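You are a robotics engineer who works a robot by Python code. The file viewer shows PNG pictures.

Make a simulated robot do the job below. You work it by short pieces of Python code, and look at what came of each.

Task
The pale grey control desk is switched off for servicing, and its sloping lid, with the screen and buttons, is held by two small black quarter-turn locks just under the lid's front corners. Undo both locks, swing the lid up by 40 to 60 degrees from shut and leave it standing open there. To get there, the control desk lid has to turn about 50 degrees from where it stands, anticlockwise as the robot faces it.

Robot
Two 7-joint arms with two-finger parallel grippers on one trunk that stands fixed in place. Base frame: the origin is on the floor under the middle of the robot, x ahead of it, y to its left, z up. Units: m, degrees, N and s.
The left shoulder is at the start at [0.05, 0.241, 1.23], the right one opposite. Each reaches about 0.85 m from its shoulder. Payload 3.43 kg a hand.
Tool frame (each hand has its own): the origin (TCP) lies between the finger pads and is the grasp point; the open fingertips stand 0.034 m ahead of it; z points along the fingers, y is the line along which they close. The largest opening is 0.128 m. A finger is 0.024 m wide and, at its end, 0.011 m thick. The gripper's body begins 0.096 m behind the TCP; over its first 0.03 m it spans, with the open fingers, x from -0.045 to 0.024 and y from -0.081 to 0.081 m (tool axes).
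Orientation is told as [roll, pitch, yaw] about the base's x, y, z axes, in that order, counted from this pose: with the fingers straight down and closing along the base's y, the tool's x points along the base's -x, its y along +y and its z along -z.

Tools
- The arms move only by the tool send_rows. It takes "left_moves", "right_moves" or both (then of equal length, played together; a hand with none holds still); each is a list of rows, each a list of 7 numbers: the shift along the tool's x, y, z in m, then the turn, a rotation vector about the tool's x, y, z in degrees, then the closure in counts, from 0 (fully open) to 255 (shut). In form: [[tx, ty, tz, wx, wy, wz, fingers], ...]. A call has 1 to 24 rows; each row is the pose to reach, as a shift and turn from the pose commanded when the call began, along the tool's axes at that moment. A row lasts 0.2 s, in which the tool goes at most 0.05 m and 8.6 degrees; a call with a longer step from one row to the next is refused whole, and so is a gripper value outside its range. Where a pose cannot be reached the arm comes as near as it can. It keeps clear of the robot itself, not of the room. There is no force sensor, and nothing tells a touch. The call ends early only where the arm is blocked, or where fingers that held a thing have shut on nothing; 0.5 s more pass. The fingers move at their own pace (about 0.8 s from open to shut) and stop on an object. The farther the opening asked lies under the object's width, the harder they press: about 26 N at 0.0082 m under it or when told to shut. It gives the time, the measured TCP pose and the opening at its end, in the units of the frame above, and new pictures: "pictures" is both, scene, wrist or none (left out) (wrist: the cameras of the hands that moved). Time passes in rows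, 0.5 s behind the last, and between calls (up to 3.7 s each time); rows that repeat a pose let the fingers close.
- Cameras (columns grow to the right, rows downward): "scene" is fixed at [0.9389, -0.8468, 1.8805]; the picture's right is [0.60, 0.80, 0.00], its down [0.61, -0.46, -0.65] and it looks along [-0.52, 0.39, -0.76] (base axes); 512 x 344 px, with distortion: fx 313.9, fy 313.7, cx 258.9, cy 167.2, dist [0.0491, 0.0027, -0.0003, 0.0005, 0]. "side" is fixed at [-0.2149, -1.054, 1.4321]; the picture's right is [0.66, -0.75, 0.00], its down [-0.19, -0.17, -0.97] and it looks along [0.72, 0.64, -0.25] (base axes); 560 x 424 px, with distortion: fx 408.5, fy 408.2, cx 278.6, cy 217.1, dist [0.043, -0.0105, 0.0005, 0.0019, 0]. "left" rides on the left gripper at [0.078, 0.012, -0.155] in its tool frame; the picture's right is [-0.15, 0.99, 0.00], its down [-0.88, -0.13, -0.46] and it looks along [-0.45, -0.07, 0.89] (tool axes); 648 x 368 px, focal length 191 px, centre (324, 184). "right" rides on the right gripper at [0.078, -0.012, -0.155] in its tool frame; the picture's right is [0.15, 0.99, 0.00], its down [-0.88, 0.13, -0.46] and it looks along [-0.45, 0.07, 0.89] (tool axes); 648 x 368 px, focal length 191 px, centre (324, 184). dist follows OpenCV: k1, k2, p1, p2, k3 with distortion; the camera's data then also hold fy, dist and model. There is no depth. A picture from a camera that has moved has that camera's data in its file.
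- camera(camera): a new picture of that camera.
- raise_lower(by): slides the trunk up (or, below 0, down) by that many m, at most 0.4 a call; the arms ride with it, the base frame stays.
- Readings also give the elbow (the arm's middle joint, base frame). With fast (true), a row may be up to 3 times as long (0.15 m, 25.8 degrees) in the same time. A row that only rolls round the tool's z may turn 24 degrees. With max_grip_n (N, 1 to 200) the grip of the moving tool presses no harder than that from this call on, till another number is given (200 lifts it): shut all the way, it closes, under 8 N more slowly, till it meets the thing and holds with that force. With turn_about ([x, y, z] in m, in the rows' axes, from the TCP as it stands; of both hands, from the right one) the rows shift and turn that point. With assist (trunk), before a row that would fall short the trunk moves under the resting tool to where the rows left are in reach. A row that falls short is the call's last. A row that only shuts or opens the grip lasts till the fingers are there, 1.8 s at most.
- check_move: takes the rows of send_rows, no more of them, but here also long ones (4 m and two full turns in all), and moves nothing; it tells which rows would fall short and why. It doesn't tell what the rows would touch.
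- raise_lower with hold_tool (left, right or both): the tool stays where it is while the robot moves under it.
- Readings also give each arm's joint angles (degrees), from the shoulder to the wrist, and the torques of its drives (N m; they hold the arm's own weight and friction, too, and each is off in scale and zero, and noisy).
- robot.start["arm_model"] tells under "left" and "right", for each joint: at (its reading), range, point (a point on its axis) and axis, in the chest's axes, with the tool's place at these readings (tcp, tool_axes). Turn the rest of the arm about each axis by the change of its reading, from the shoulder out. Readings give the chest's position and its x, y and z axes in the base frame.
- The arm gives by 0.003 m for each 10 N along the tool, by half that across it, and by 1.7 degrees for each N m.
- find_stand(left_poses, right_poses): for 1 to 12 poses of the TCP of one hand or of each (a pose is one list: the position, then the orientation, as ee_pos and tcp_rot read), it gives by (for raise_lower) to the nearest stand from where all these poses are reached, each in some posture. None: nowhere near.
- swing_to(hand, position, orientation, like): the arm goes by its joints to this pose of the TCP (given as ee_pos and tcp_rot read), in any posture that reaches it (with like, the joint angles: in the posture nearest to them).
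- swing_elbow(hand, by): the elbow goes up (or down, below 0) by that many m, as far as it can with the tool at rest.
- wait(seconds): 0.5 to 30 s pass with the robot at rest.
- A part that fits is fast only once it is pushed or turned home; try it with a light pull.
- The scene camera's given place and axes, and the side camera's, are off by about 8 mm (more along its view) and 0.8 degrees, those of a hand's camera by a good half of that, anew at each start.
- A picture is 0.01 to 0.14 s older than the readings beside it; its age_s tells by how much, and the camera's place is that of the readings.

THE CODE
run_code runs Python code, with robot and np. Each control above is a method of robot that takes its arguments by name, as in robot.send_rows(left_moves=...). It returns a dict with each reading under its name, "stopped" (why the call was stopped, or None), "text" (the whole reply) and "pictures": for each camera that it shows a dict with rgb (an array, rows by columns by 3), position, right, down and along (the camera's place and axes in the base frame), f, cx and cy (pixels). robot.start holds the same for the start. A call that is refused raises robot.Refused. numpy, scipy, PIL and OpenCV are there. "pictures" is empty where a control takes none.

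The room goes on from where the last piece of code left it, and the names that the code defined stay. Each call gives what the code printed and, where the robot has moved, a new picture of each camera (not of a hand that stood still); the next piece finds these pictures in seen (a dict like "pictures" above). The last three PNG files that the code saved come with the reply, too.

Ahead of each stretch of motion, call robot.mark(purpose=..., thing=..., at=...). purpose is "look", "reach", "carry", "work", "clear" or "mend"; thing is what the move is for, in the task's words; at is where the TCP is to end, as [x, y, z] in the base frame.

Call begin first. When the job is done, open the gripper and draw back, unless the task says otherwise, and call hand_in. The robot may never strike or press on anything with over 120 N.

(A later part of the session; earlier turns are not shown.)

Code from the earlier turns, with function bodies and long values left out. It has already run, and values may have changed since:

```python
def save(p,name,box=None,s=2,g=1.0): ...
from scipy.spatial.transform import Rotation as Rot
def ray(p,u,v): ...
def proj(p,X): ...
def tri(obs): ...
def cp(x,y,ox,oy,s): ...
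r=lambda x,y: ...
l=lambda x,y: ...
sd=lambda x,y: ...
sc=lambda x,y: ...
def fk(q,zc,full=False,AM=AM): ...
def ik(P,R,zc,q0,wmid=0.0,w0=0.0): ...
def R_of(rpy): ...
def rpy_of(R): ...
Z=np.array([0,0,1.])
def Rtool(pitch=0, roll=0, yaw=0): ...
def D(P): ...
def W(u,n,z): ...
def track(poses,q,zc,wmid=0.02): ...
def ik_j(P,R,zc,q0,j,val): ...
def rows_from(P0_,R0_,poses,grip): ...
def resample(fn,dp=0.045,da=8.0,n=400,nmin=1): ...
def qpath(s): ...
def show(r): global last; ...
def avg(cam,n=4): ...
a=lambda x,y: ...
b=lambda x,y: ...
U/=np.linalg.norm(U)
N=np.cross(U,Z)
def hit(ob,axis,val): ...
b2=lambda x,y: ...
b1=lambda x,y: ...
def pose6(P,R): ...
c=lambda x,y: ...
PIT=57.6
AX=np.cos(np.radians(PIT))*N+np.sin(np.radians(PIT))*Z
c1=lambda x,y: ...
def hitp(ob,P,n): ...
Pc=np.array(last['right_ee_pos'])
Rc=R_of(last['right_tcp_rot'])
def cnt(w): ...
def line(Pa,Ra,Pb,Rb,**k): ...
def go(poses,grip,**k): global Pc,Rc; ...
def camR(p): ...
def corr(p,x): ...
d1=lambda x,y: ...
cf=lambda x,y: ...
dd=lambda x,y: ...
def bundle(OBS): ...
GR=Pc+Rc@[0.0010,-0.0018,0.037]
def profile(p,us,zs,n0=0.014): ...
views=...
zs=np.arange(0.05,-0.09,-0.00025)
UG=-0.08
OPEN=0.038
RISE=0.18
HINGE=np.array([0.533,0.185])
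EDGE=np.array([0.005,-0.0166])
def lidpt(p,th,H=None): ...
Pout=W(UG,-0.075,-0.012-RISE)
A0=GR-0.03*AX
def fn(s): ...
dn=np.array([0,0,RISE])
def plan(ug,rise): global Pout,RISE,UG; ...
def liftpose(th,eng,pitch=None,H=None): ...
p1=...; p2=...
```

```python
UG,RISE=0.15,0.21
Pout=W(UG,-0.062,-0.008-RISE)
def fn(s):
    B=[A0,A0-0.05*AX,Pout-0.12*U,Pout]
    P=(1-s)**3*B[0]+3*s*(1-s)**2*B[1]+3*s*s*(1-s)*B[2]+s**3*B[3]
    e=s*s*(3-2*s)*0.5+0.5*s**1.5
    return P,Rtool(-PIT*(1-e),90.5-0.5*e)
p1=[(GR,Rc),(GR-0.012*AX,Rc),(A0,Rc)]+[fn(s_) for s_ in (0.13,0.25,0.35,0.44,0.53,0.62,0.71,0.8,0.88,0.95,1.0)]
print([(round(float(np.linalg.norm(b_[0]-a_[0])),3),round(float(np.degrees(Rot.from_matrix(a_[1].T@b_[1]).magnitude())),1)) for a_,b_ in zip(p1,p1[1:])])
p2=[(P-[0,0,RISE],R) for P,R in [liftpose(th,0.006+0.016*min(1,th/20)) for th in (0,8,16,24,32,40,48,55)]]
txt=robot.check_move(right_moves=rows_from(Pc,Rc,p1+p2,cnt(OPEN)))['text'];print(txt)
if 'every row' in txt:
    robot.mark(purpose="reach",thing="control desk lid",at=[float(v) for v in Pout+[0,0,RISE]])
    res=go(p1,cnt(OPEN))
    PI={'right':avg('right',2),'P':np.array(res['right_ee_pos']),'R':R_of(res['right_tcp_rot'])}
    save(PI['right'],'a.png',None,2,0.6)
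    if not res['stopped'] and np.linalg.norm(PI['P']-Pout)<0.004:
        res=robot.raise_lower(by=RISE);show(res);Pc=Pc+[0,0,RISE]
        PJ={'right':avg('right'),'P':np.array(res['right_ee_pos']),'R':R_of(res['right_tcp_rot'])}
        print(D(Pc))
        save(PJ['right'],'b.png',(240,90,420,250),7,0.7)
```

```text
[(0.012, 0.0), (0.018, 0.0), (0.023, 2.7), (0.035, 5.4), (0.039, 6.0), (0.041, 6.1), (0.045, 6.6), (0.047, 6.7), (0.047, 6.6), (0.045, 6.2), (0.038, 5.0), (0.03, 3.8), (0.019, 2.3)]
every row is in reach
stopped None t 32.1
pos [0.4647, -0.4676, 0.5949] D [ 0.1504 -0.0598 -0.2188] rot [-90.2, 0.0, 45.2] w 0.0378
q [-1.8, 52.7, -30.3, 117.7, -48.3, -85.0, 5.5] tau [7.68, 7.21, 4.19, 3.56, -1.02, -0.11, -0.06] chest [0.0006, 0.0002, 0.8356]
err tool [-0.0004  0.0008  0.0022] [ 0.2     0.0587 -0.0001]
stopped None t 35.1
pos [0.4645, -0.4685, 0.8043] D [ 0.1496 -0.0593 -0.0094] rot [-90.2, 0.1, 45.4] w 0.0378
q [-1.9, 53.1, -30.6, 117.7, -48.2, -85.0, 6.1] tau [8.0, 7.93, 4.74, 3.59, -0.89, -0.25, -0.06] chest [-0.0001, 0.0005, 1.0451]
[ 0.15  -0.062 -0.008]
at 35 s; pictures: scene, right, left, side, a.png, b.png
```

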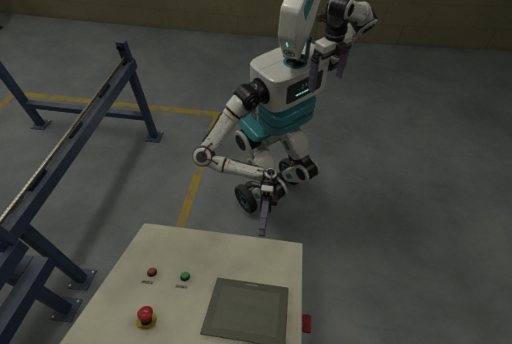

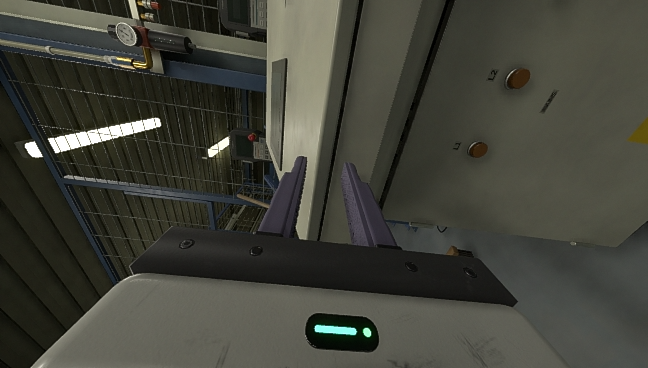

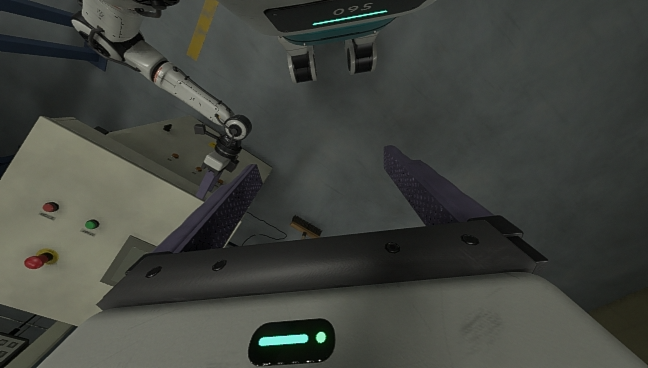

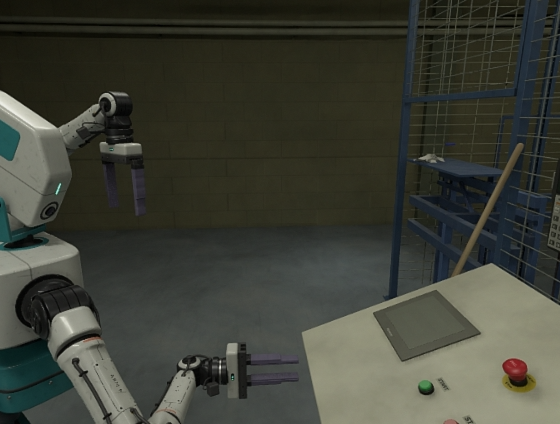

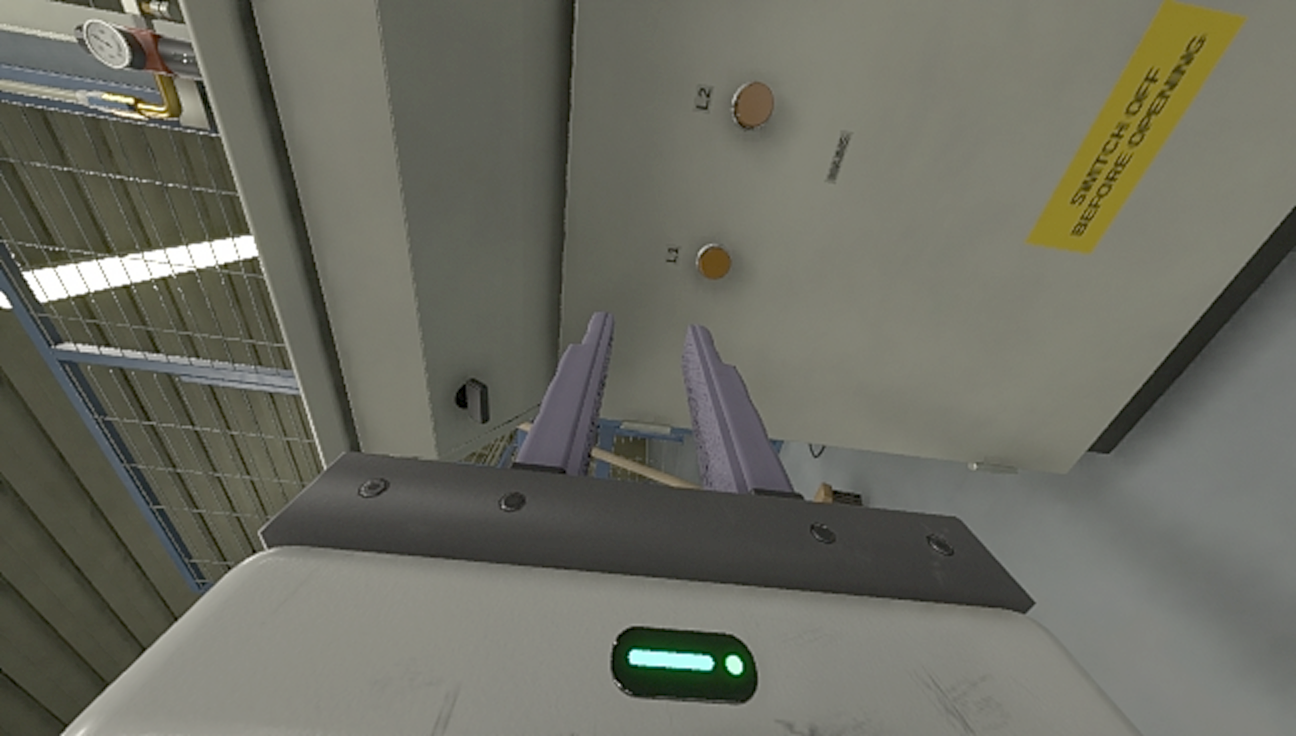

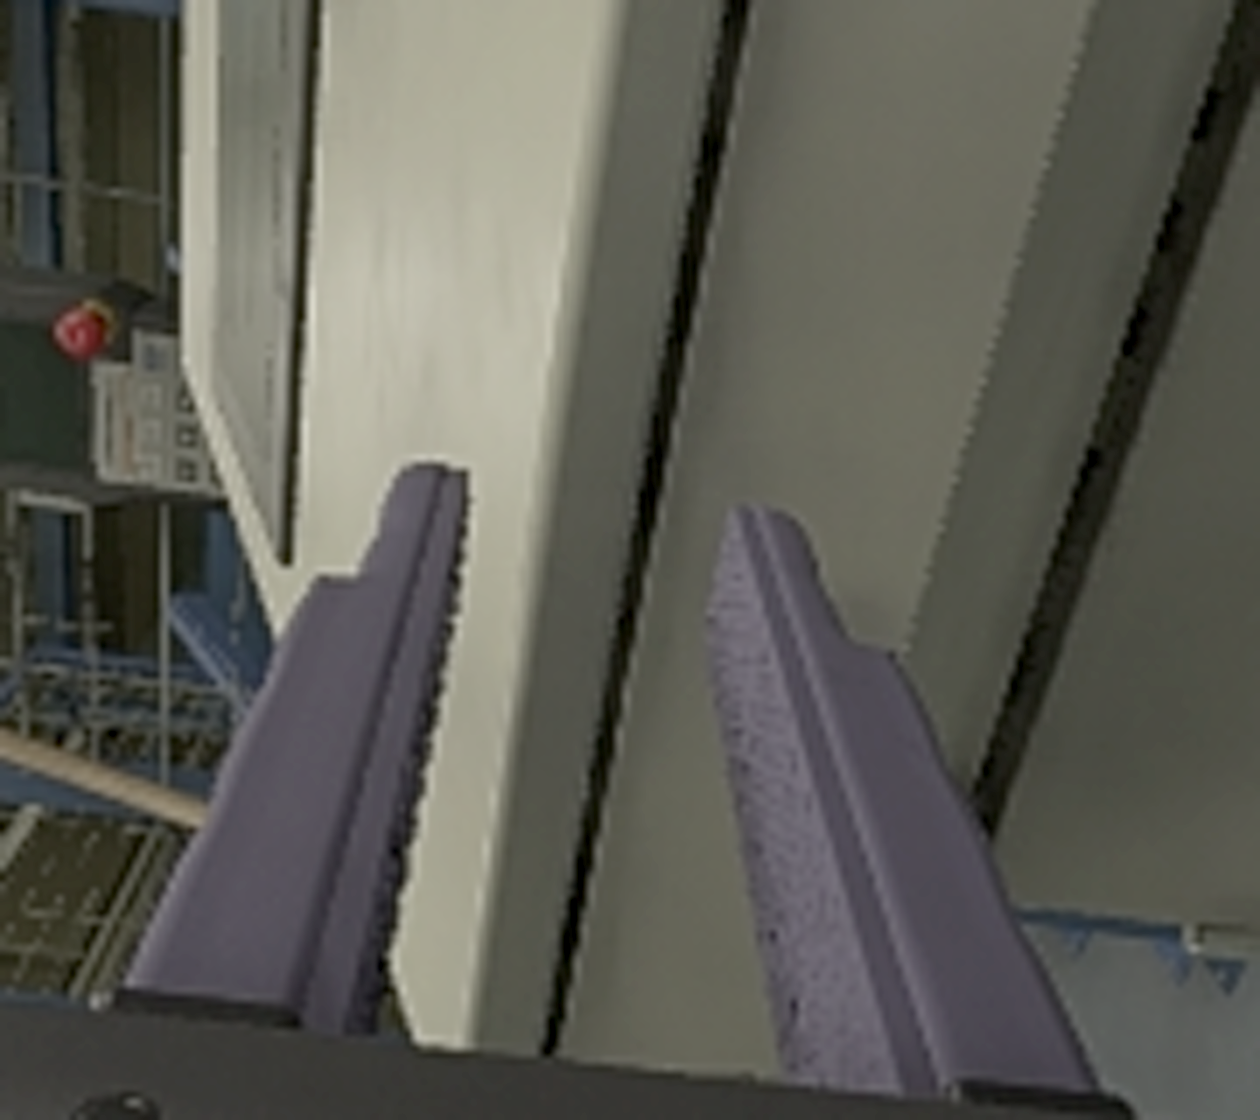

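```python
views.update({'I':(PI,np.linspace(0.05,.28,60)),'J':(PJ,np.linspace(0.05,.28,60))})
CP={}
for k,(Q,us) in views.items():
    pr,cpos=profile(Q['right'],us,zs);CP[k]=cpos[1:]
    if k in 'IJ':
        g=np.gradient(pr);print(k,cpos,[(round(float(zs[i]),4),round(float(g[i]),1)) for i in range(4,len(zs)-4) if abs(g[i])>0.55 and abs(g[i])==np.abs(g[i-4:i+5]).max()])
        print(Q['R'].T@(Q['right']['position']-Q['P']))
        print(pr[(zs<-0.005)&(zs>-0.028)][::2].round(0))
```

```text
I [ 0.0711 -0.2139 -0.2054] [(0.0445, -1.0), (0.0387, -2.4), (0.035, -2.2), (0.033, 2.1), (0.0285, 1.1), (0.0242, -1.3), (0.0197, -1.6), (0.017, 0.7), (0.0137, 13.6), (0.0117, -7.9), (-0.0063, -1.3), (-0.0103, -1.9), (-0.0185, 9.8), (-0.0733, -3.1), (-0.075, -2.9)]
[ 0.0785 -0.0119 -0.1552]
[55. 54. 52. 49. 47. 45. 43. 41. 38. 35. 32. 28. 24. 20. 17. 16. 15. 15. 15. 15. 15. 15. 14. 13. 12. 14. 22. 40. 57. 62. 60. 58. 57. 56. 56. 57. 57.
 58. 58. 59. 60. 61. 62. 63. 64. 65.]
J [ 0.0706 -0.2135  0.0055] [(0.0478, -6.0), (0.0455, 11.1), (0.0302, -0.6), (0.0277, -0.6), (0.0192, 2.1), (0.0175, 1.9), (0.015, 2.9), (0.0017, -5.4), (-0.0155, -6.3), (-0.0193, 8.5), (-0.0713, -1.9)]
[ 0.0776 -0.0133 -0.1556]
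[54. 54. 54. 54. 54. 54. 54. 54. 54. 54. 54. 54. 54. 54. 54. 54. 52. 50. 48. 44. 36. 24. 12.  7.  5.  5.  6. 11. 23. 40. 53. 57. 55. 53. 52. 52. 52.
 53. 53. 54. 55. 56. 57. 58. 58. 59.]
at 35 s; pictures: none, as the robot has not moved
```

```python
Pc=W(0.150,-0.0595,-0.009)
Rh=Rtool(0,90)
EDGE=np.array([0.0057,-0.0163])
Pin=W(UG,-0.0215,-0.006)
robot.mark(purpose="reach",thing="control desk lid",at=[float(v) for v in Pin])
res=go([(W(UG,-0.042,-0.008),Rh),(W(UG,-0.029,-0.007),Rh),(W(UG,-0.0235,-0.0065),Rh),(Pin,Rh)],cnt(OPEN),pictures='wrist')
PK={'right':res['pictures']['right'],'tau':res['right_joint torques']}
save(PK['right'],'a.png',(280,120,380,220),10,0.7)
if not res['stopped']:
    Pl=W(UG,-0.0215,0.0105)
    robot.mark(purpose="work",thing="control desk lid",at=[float(v) for v in Pl])
    res=go([(W(UG,-0.0215,0.0),Rh),(W(UG,-0.0215,0.0055),Rh),(Pl,Rh)],cnt(OPEN))
    PL={'right':avg('right',2)}
    save(PL['right'],'b.png',(280,120,380,220),10,0.7)
```

```text
stopped None t 36.1
pos [0.4899, -0.4936, 0.8068] D [ 0.1497 -0.0236 -0.0069] rot [-90.0, 0.1, 45.2] w 0.0379
q [1.3, 53.8, -28.8, 112.6, -44.9, -80.0, 6.5] tau [9.65, 9.78, 6.55, 2.48, -1.04, -0.21, 0.0] chest [-0.0004, 0.0008, 1.0451]
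err tool [ 0.0003  0.0009 -0.0021] [-0.0001  0.0587 -0.1   ]
stopped None t 37.2
pos [0.4891, -0.4924, 0.8154] D [ 0.15   -0.025   0.0017] rot [-88.4, 0.0, 45.2] w 0.0408
q [1.4, 54.9, -27.4, 115.1, -41.5, -80.8, 4.2] tau [18.09, 12.26, 10.5, 4.6, -4.12, -0.09, -0.15] chest [0.0003, -0.0011, 1.044]
err tool [ 0.      0.0088 -0.0035] [-1.6     0.0587  0.0008]
at 37 s; pictures: scene, right, side, a.png, b.png
```

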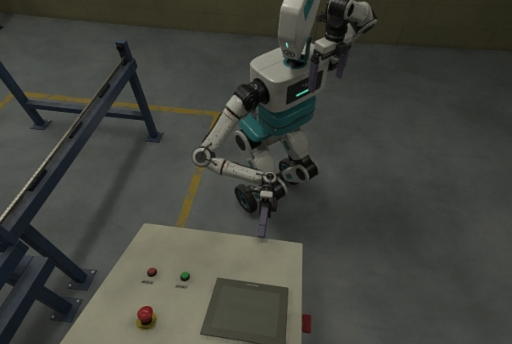

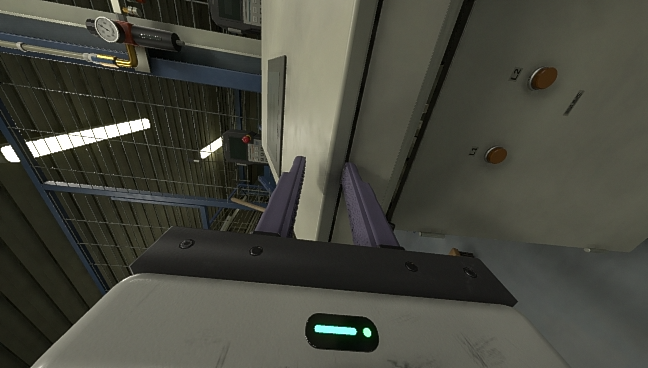

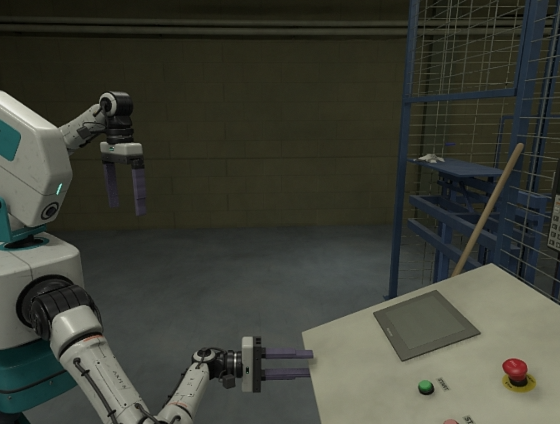

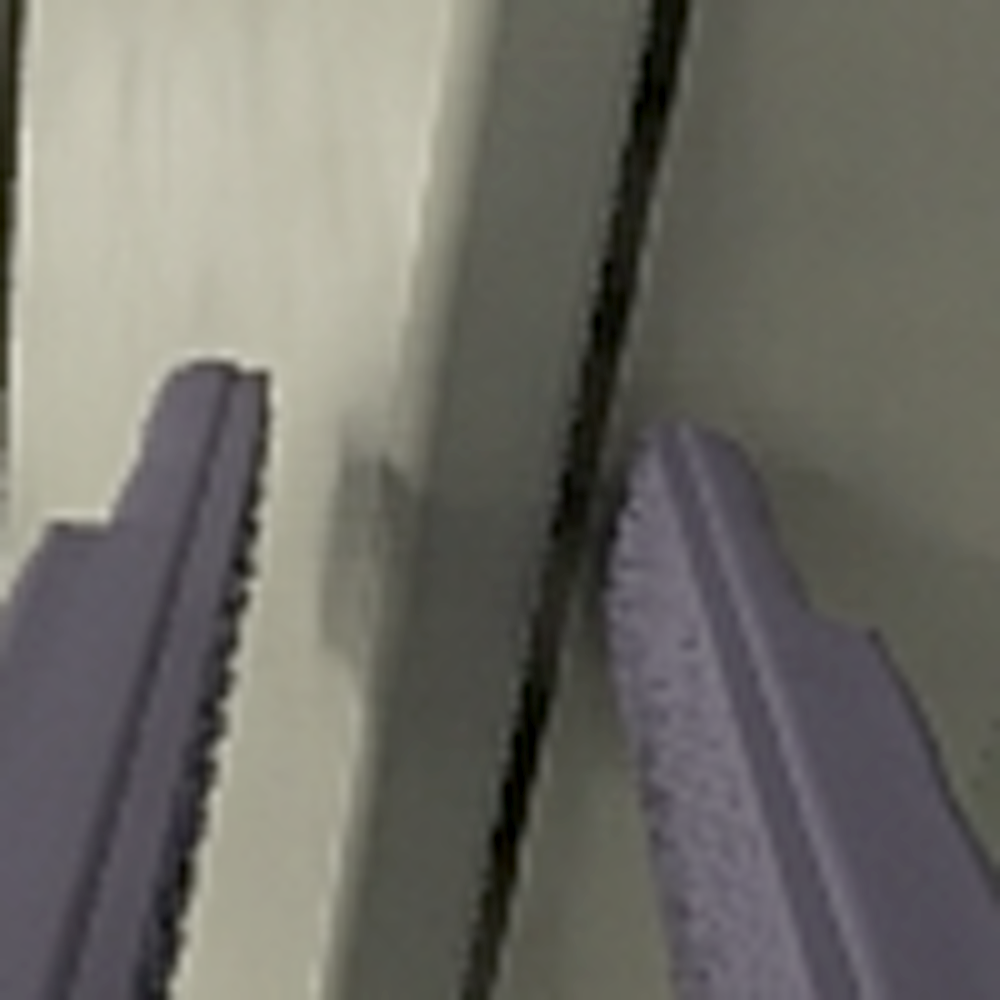

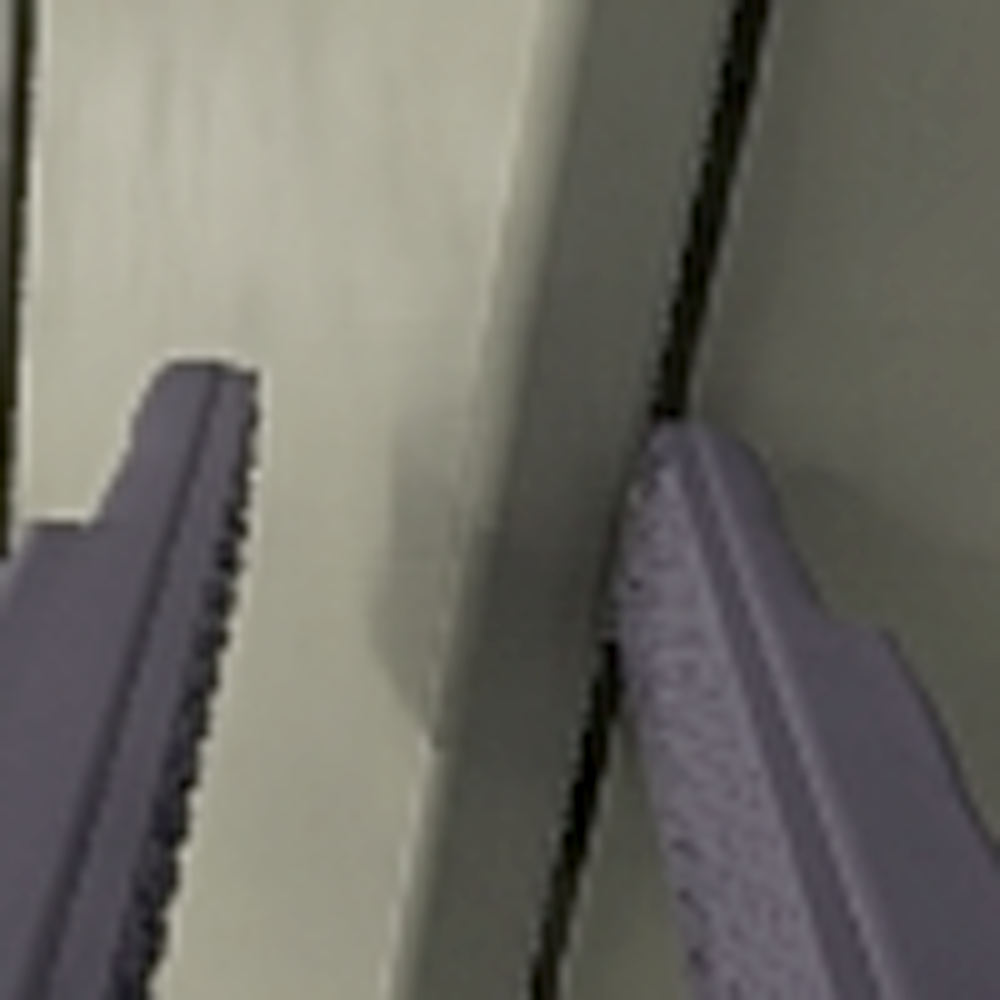

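```python
def jac(q,zc,off=(0,0.019,0.031)):
    P,R=fk(q,zc);p=P+R@off;J=[]
    for i in range(7):
        q2=np.array(q,float);q2[i]+=0.01;P2,R2=fk(q2,zc);J.append((P2+R2@off-p)/np.radians(0.01))
    return np.array(J)@np.c_[U,N,Z]
def force(q,tau,tau0):
    J=jac(q,1.045);w=1/np.array([1.2,1,.6,.6,.2,.2,.1]);dt=np.array(tau)-tau0
    f=np.linalg.lstsq(J*w[:,None],dt*w,rcond=None)[0];return f.round(1),(dt-J@f).round(2)
tau0=np.array([8.0,7.6,4.5,3.57,-0.95,-0.18,-0.06])
print(force([1.3,53.8,-28.8,112.6,-44.9,-80.0,6.5],PK['tau'],tau0))
print(force(last['right_joint angles'],last['right_joint torques'],tau0))
print(force(last['right_joint angles'],last['right_joint torques'],np.array(PK['tau'])))
print(jac(last['right_joint angles'],1.045))
print(D(fk(last['right_joint angles'],1.044)[0]),D(fk([1.3,53.8,-28.8,112.6,-44.9,-80.0,6.5],1.0451)[0]))
save(avg('left'),'a.png',(30,100,250,220),6,0.6)
save(avg('side'),'b.png',(260,310,360,400),10,0.7)
```

```text
(array([0.1, 7.7, 0.2]), array([ 0.12,  0.7 ,  0.25,  0.43,  0.12, -0.02,  0.06]))
(array([ 1.4,  9.8, 11.5]), array([ 2.79,  0.04, -0.21,  0.24,  0.13, -0.05, -0.12]))
(array([ 1.4,  2.2, 11.4]), array([ 2.56, -0.75, -0.56, -0.25, -0.01, -0.02, -0.18]))
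[[ 0.1744  0.176   0.461 ]
 [-0.1887  0.1776  0.2726]
 [-0.1533  0.2168  0.3733]
 [ 0.2845 -0.2117  0.2131]
 [-0.0164 -0.0256 -0.2622]
 [ 0.2663 -0.0015 -0.0197]
 [ 0.019   0.     -0.    ]]
[ 0.1515 -0.0253  0.0023] [ 0.152  -0.0245 -0.0067]
at 37 s; pictures: a.png, b.png
```

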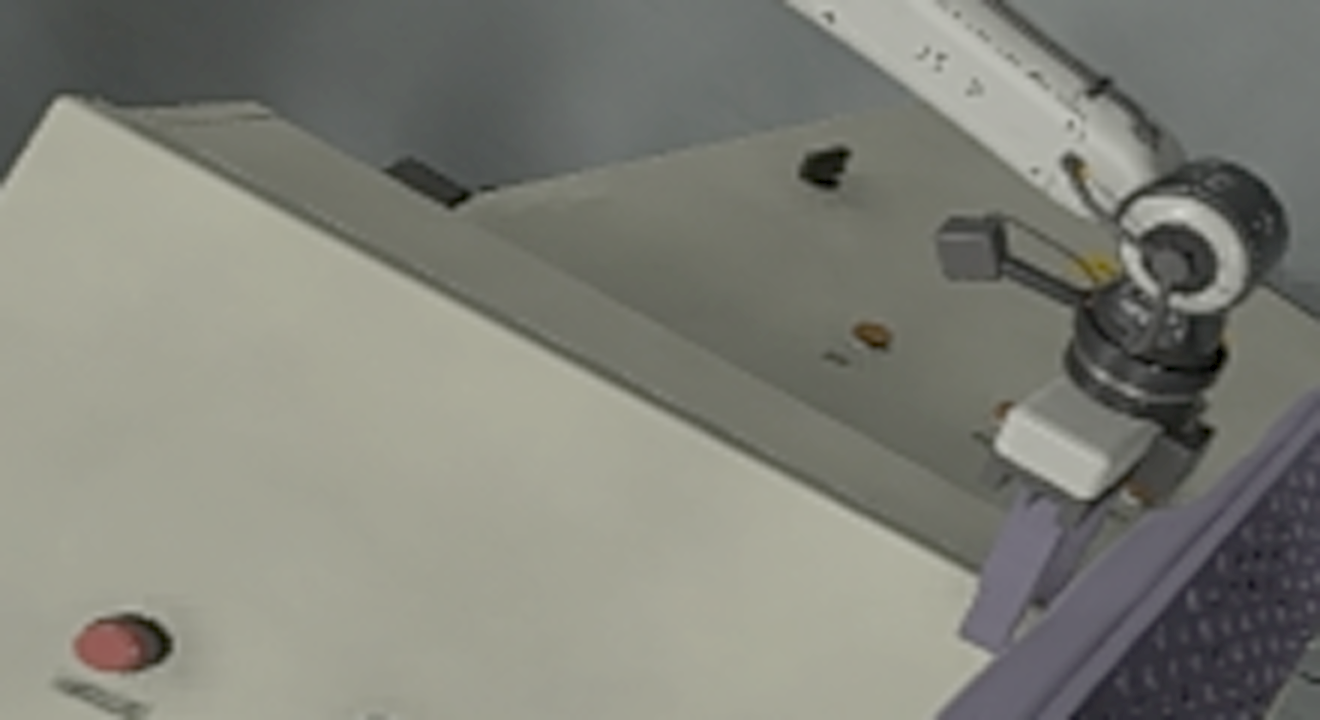

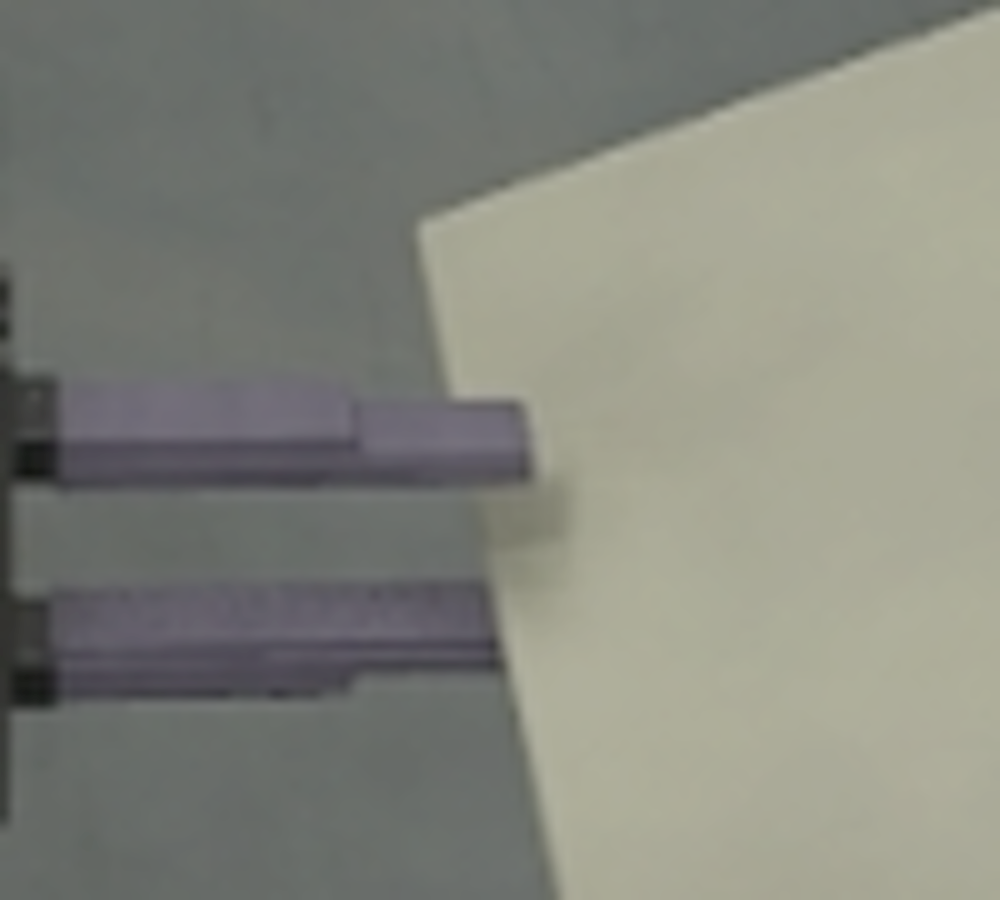

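```python
res=go([(W(UG,-0.0222,0.015),Rh),(W(UG,-0.0224,0.0195),Rh),(W(UG,-0.0225,0.0235),Rh)],cnt(OPEN))
print(force(last['right_joint angles'],last['right_joint torques'],tau0))
save(avg('right',2),'b.png',(280,120,380,220),10,0.7)
```

```text
stopped None t 38.4
pos [0.4884, -0.4918, 0.8241] D [ 0.1499 -0.0259  0.0104] rot [-87.4, -0.1, 45.4] w 0.0422
q [1.3, 55.9, -26.3, 117.4, -39.1, -81.6, 2.5] tau [25.32, 16.27, 14.87, 6.17, -6.3, -0.09, -0.36] chest [0.0007, -0.0016, 1.0441]
err tool [ 0.0001  0.0131 -0.0034] [-2.6001 -0.1435  0.0968]
(array([ 1.6, 13.9, 20.2]), array([ 5.41,  1.1 ,  0.03,  0.91,  0.4 , -0.06, -0.33]))
at 38 s; pictures: scene, right, side, b.png
```

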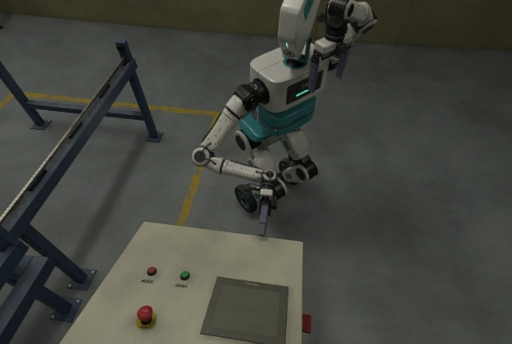

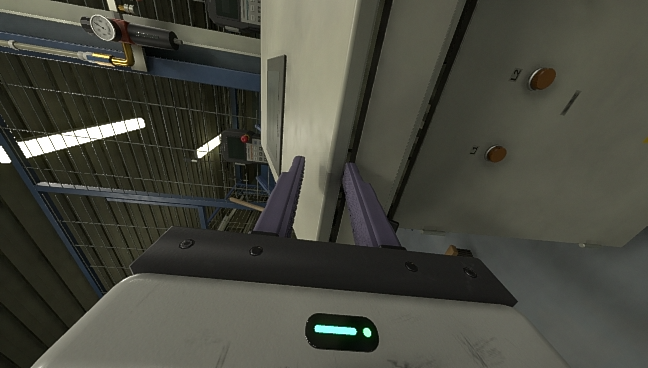

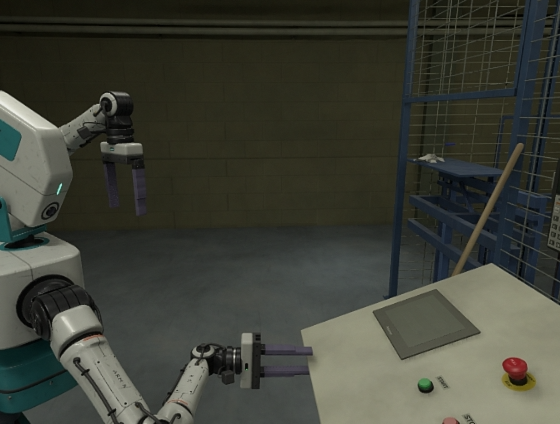

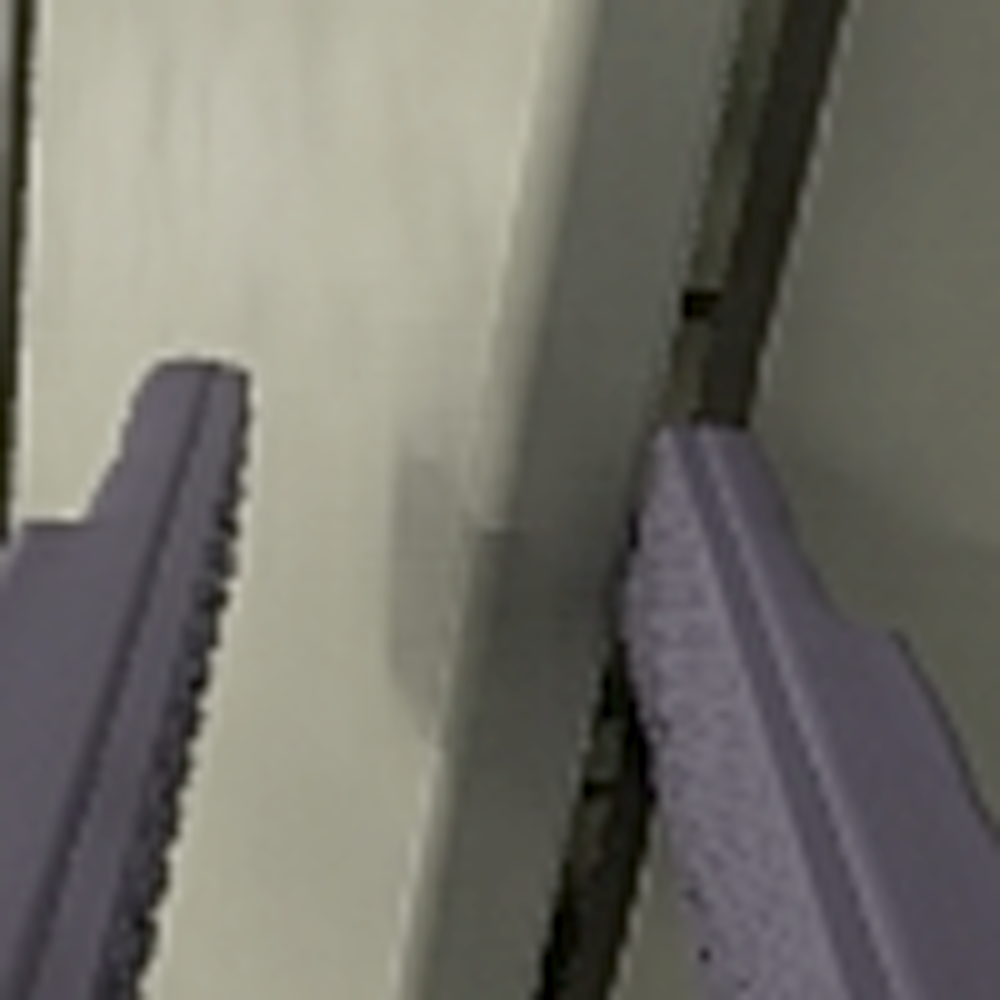

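```python
SAG=0.014
def lp(th,eng,**k):
    P,R=liftpose(th,eng,**k);return P-SAG*R[:,1],R
poses=[lp(th,e_) for th,e_ in ((1.5,0.009),(2.7,0.0105),(4.2,0.012),(5.8,0.0135),(7,0.015))]
robot.mark(purpose="work",thing="control desk lid",at=[float(v) for v in poses[-1][0]])
res=go(poses,cnt(OPEN))
print(force(last['right_joint angles'],last['right_joint torques'],tau0))
PM={'right':avg('right',2),'side':avg('side',2),'scene':avg('scene',2)}
save(PM['right'],'b.png',(280,120,380,220),10,0.7)
```

```text
stopped None t 39.8
pos [0.4805, -0.4829, 0.8882] D [ 0.1506 -0.0378  0.0745] rot [-88.2, 0.0, 45.5] w 0.0414
q [2.8, 59.4, -21.7, 126.5, -32.9, -86.4, -4.9] tau [20.7, 14.81, 13.27, 3.79, -5.33, 0.37, -0.27] chest [0.0003, -0.001, 1.0442]
err tool [-0.0006  0.008  -0.0039] [-1.7547 -0.2413 -0.0039]
(array([ 0.7, 15.1, 16.1]), array([ 3.46,  1.13,  0.14,  0.49,  0.27, -0.02, -0.22]))
at 40 s; pictures: scene, right, side, b.png
```

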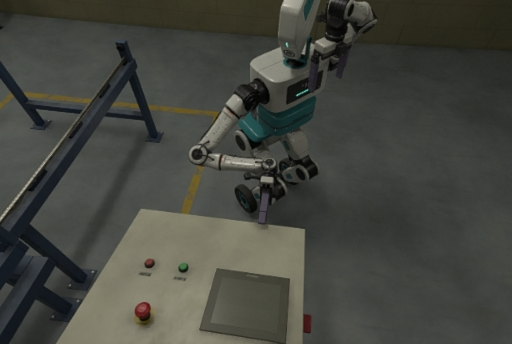

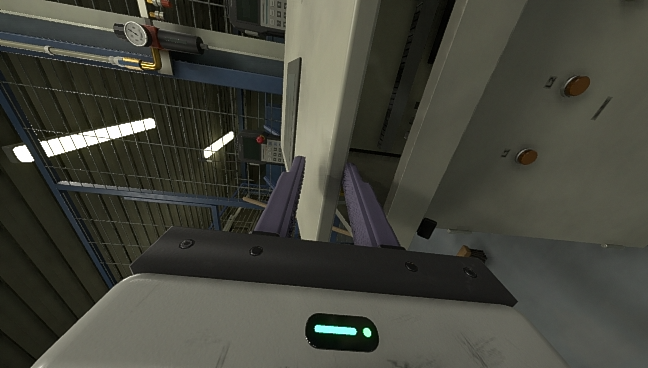

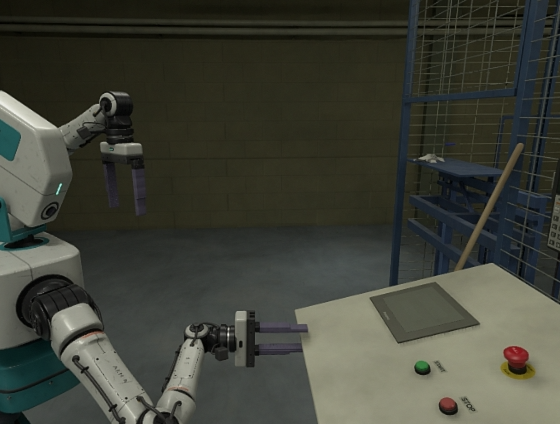

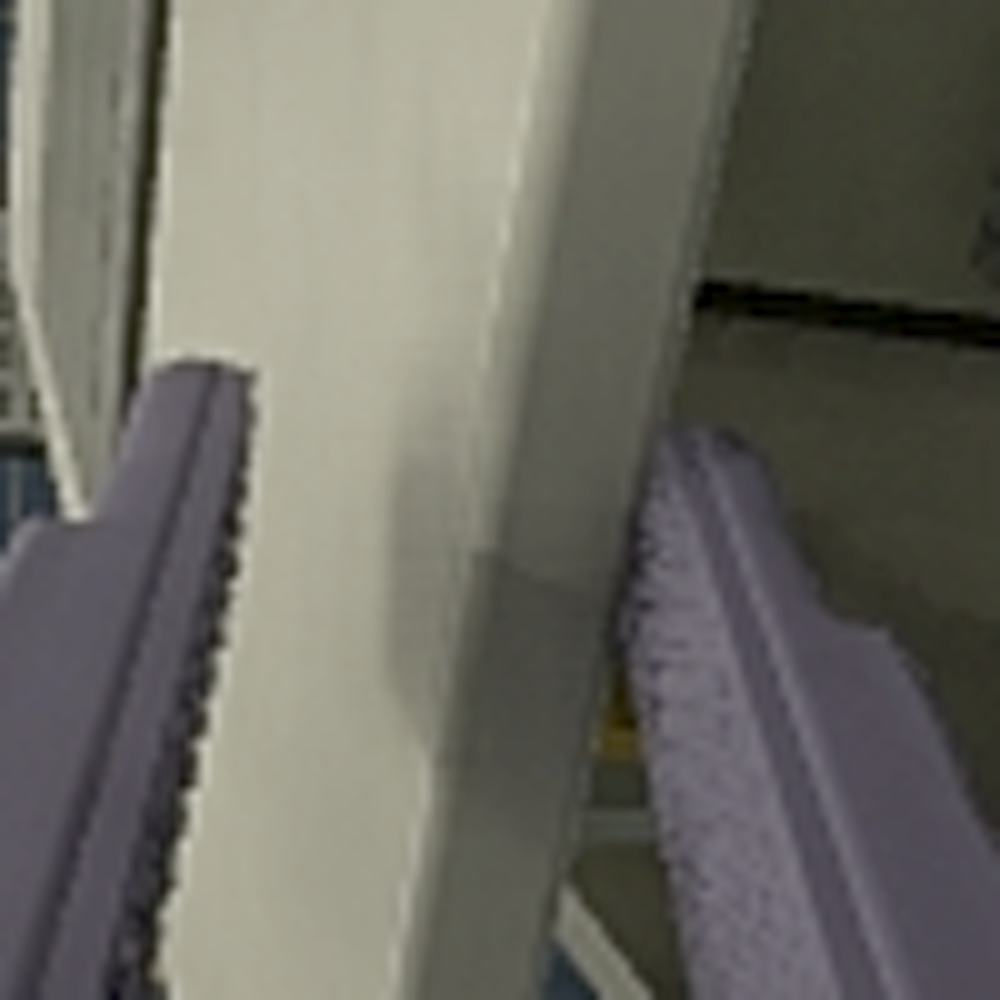

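```python
ths=np.r_[8.3,np.linspace(10.3,46.5,16),48.4,49.5]
poses=[]
for th in ths:
    SAG=np.interp(th,[7,20],[0.014,0.009])
    poses.append(lp(th,np.interp(th,[7,26,50],[0.015,0.03,0.032])))
txt=robot.check_move(right_moves=rows_from(Pc,Rc,poses,cnt(OPEN)))['text'];print(txt)
if 'every row' in txt:
    robot.mark(purpose="work",thing="control desk lid",at=[float(v) for v in poses[-1][0]])
    res=go(poses,cnt(OPEN))
    PN={'right':avg('right',2),'side':avg('side',2),'scene':avg('scene',2)}
    save(PN['right'],'a.png',(240,100,420,260),6,0.7)
    save(PN['side'],'b.png',None,2,0.7)
```

```text
every row is in reach
stopped None t 44.3
pos [0.5377, -0.5392, 1.2969] D [0.1509 0.0424 0.4832] rot [-69.6, 0.2, 45.5] w 0.0385
q [99.0, 41.2, -26.9, 80.4, 6.9, -106.9, -68.6] tau [15.74, -1.29, 1.99, 1.59, -0.34, 0.77, 0.03] chest [0.0007, -0.0003, 1.0452]
err tool [-0.0009  0.     -0.0031] [ 0.0059 -0.1564 -0.2716]
at 44 s; pictures: scene, right, side, a.png, b.png
```

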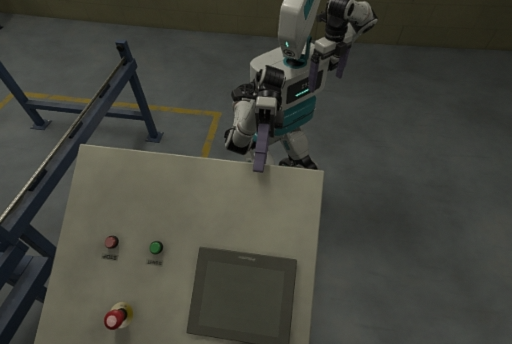

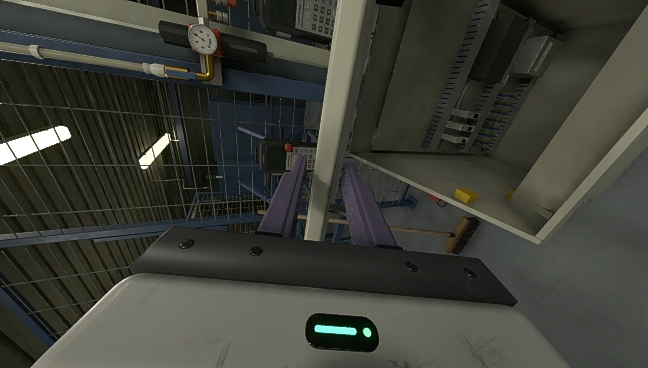

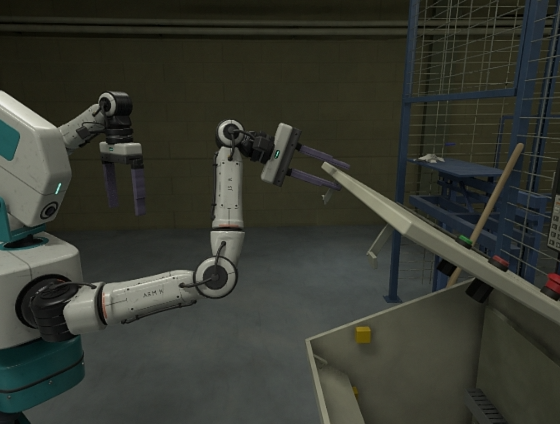

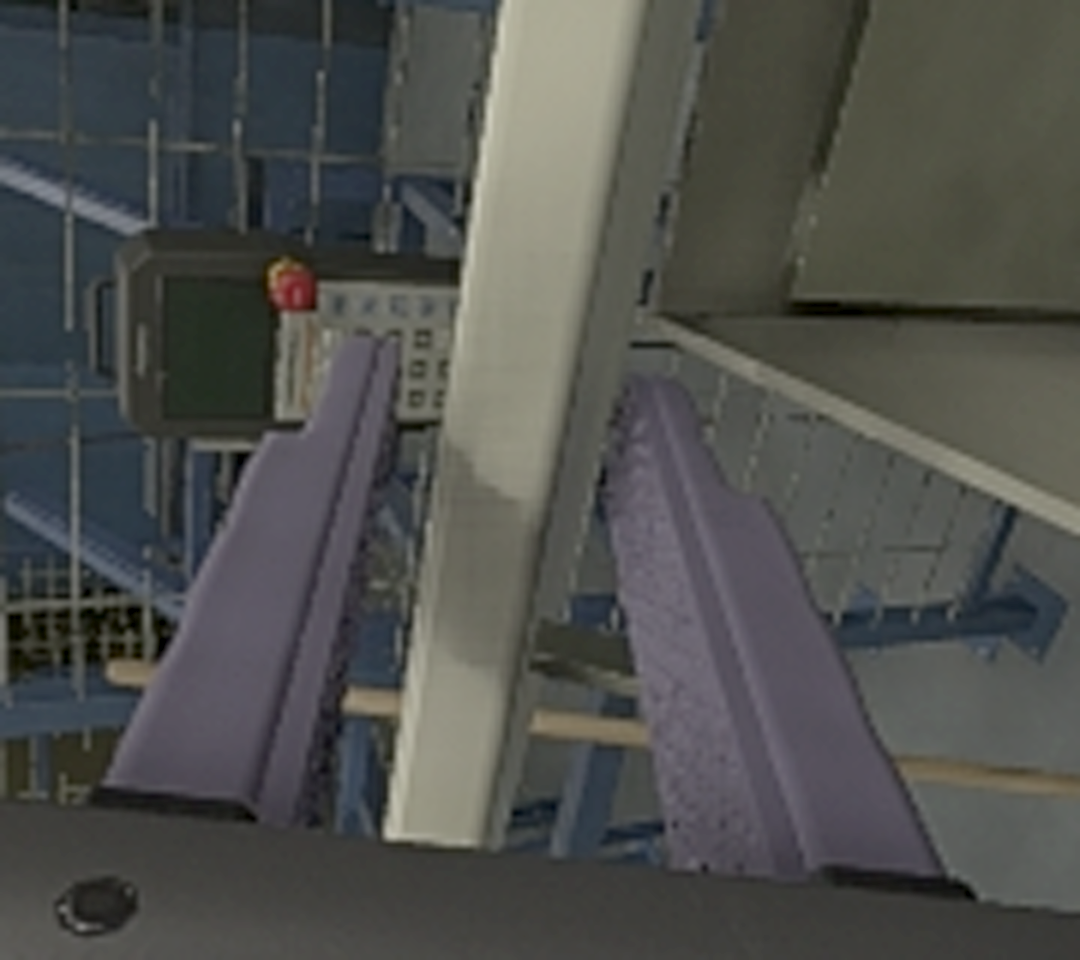

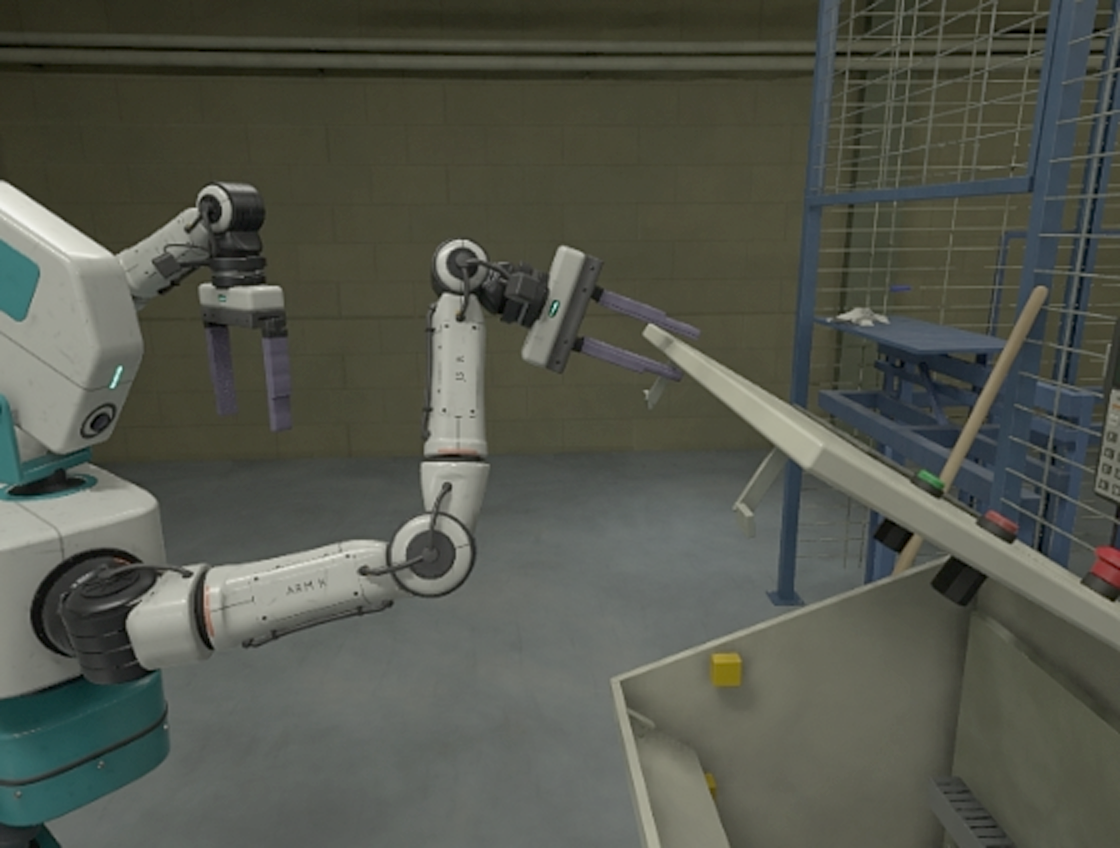

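```python
def ang(Pw):
    d=D(Pw)[1:]-HINGE;return np.degrees(np.arctan2(d[1],-d[0]))
s2=lambda x,y:(PN['side'],)+cp(x,y,0,0,2)
FLo,e=tri([s2(650,323),(PN['scene'],323.5,170)]);FRo,e2=tri([s2(822,446),(PN['scene'],81,144)])
FLc=tri([sd(88,451),sc(302.5,243)])[0]
print(D(FLo),D(FRo),D(FLc),e,e2,ang(FLo)-ang(FLc),ang(FRo)-ang(FLc))
robot.mark(purpose="clear",thing="control desk lid",at=[float(v) for v in Pc])
res=go([(Pc,Rc)],cnt(0.075))
PO={'right':avg('right',2),'side':avg('side',2),'scene':avg('scene',2)}
save(np.vstack([PN['side']['rgb'][130:260,270:470],PO['side']['rgb'][130:260,270:470]]),'a.png',None,5,0.7)
```

```text
[0.2993 0.054  0.4955] [-0.3057  0.048   0.4954] [ 0.2962 -0.0021  0.0113] [array([-1.1, -1. ]), array([-0.5,  1.5])] [array([-0.8, -0.4]), array([-0.3,  0.3])] 50.93818676888121 50.60619530545469
stopped None t 45.1
pos [0.5374, -0.5397, 1.2973] D [0.1504 0.0426 0.4836] rot [-69.6, 0.3, 45.6] w 0.0754
q [98.8, 41.3, -26.8, 80.7, 7.0, -106.9, -68.5] tau [16.97, -1.37, 1.94, 1.28, -0.35, 0.77, -0.03] chest [0.0007, -0.0003, 1.0452]
err tool [-0.0004 -0.0004 -0.0031] [ 0.0063 -0.2153 -0.4002]
at 45 s; pictures: scene, right, side, a.png
```

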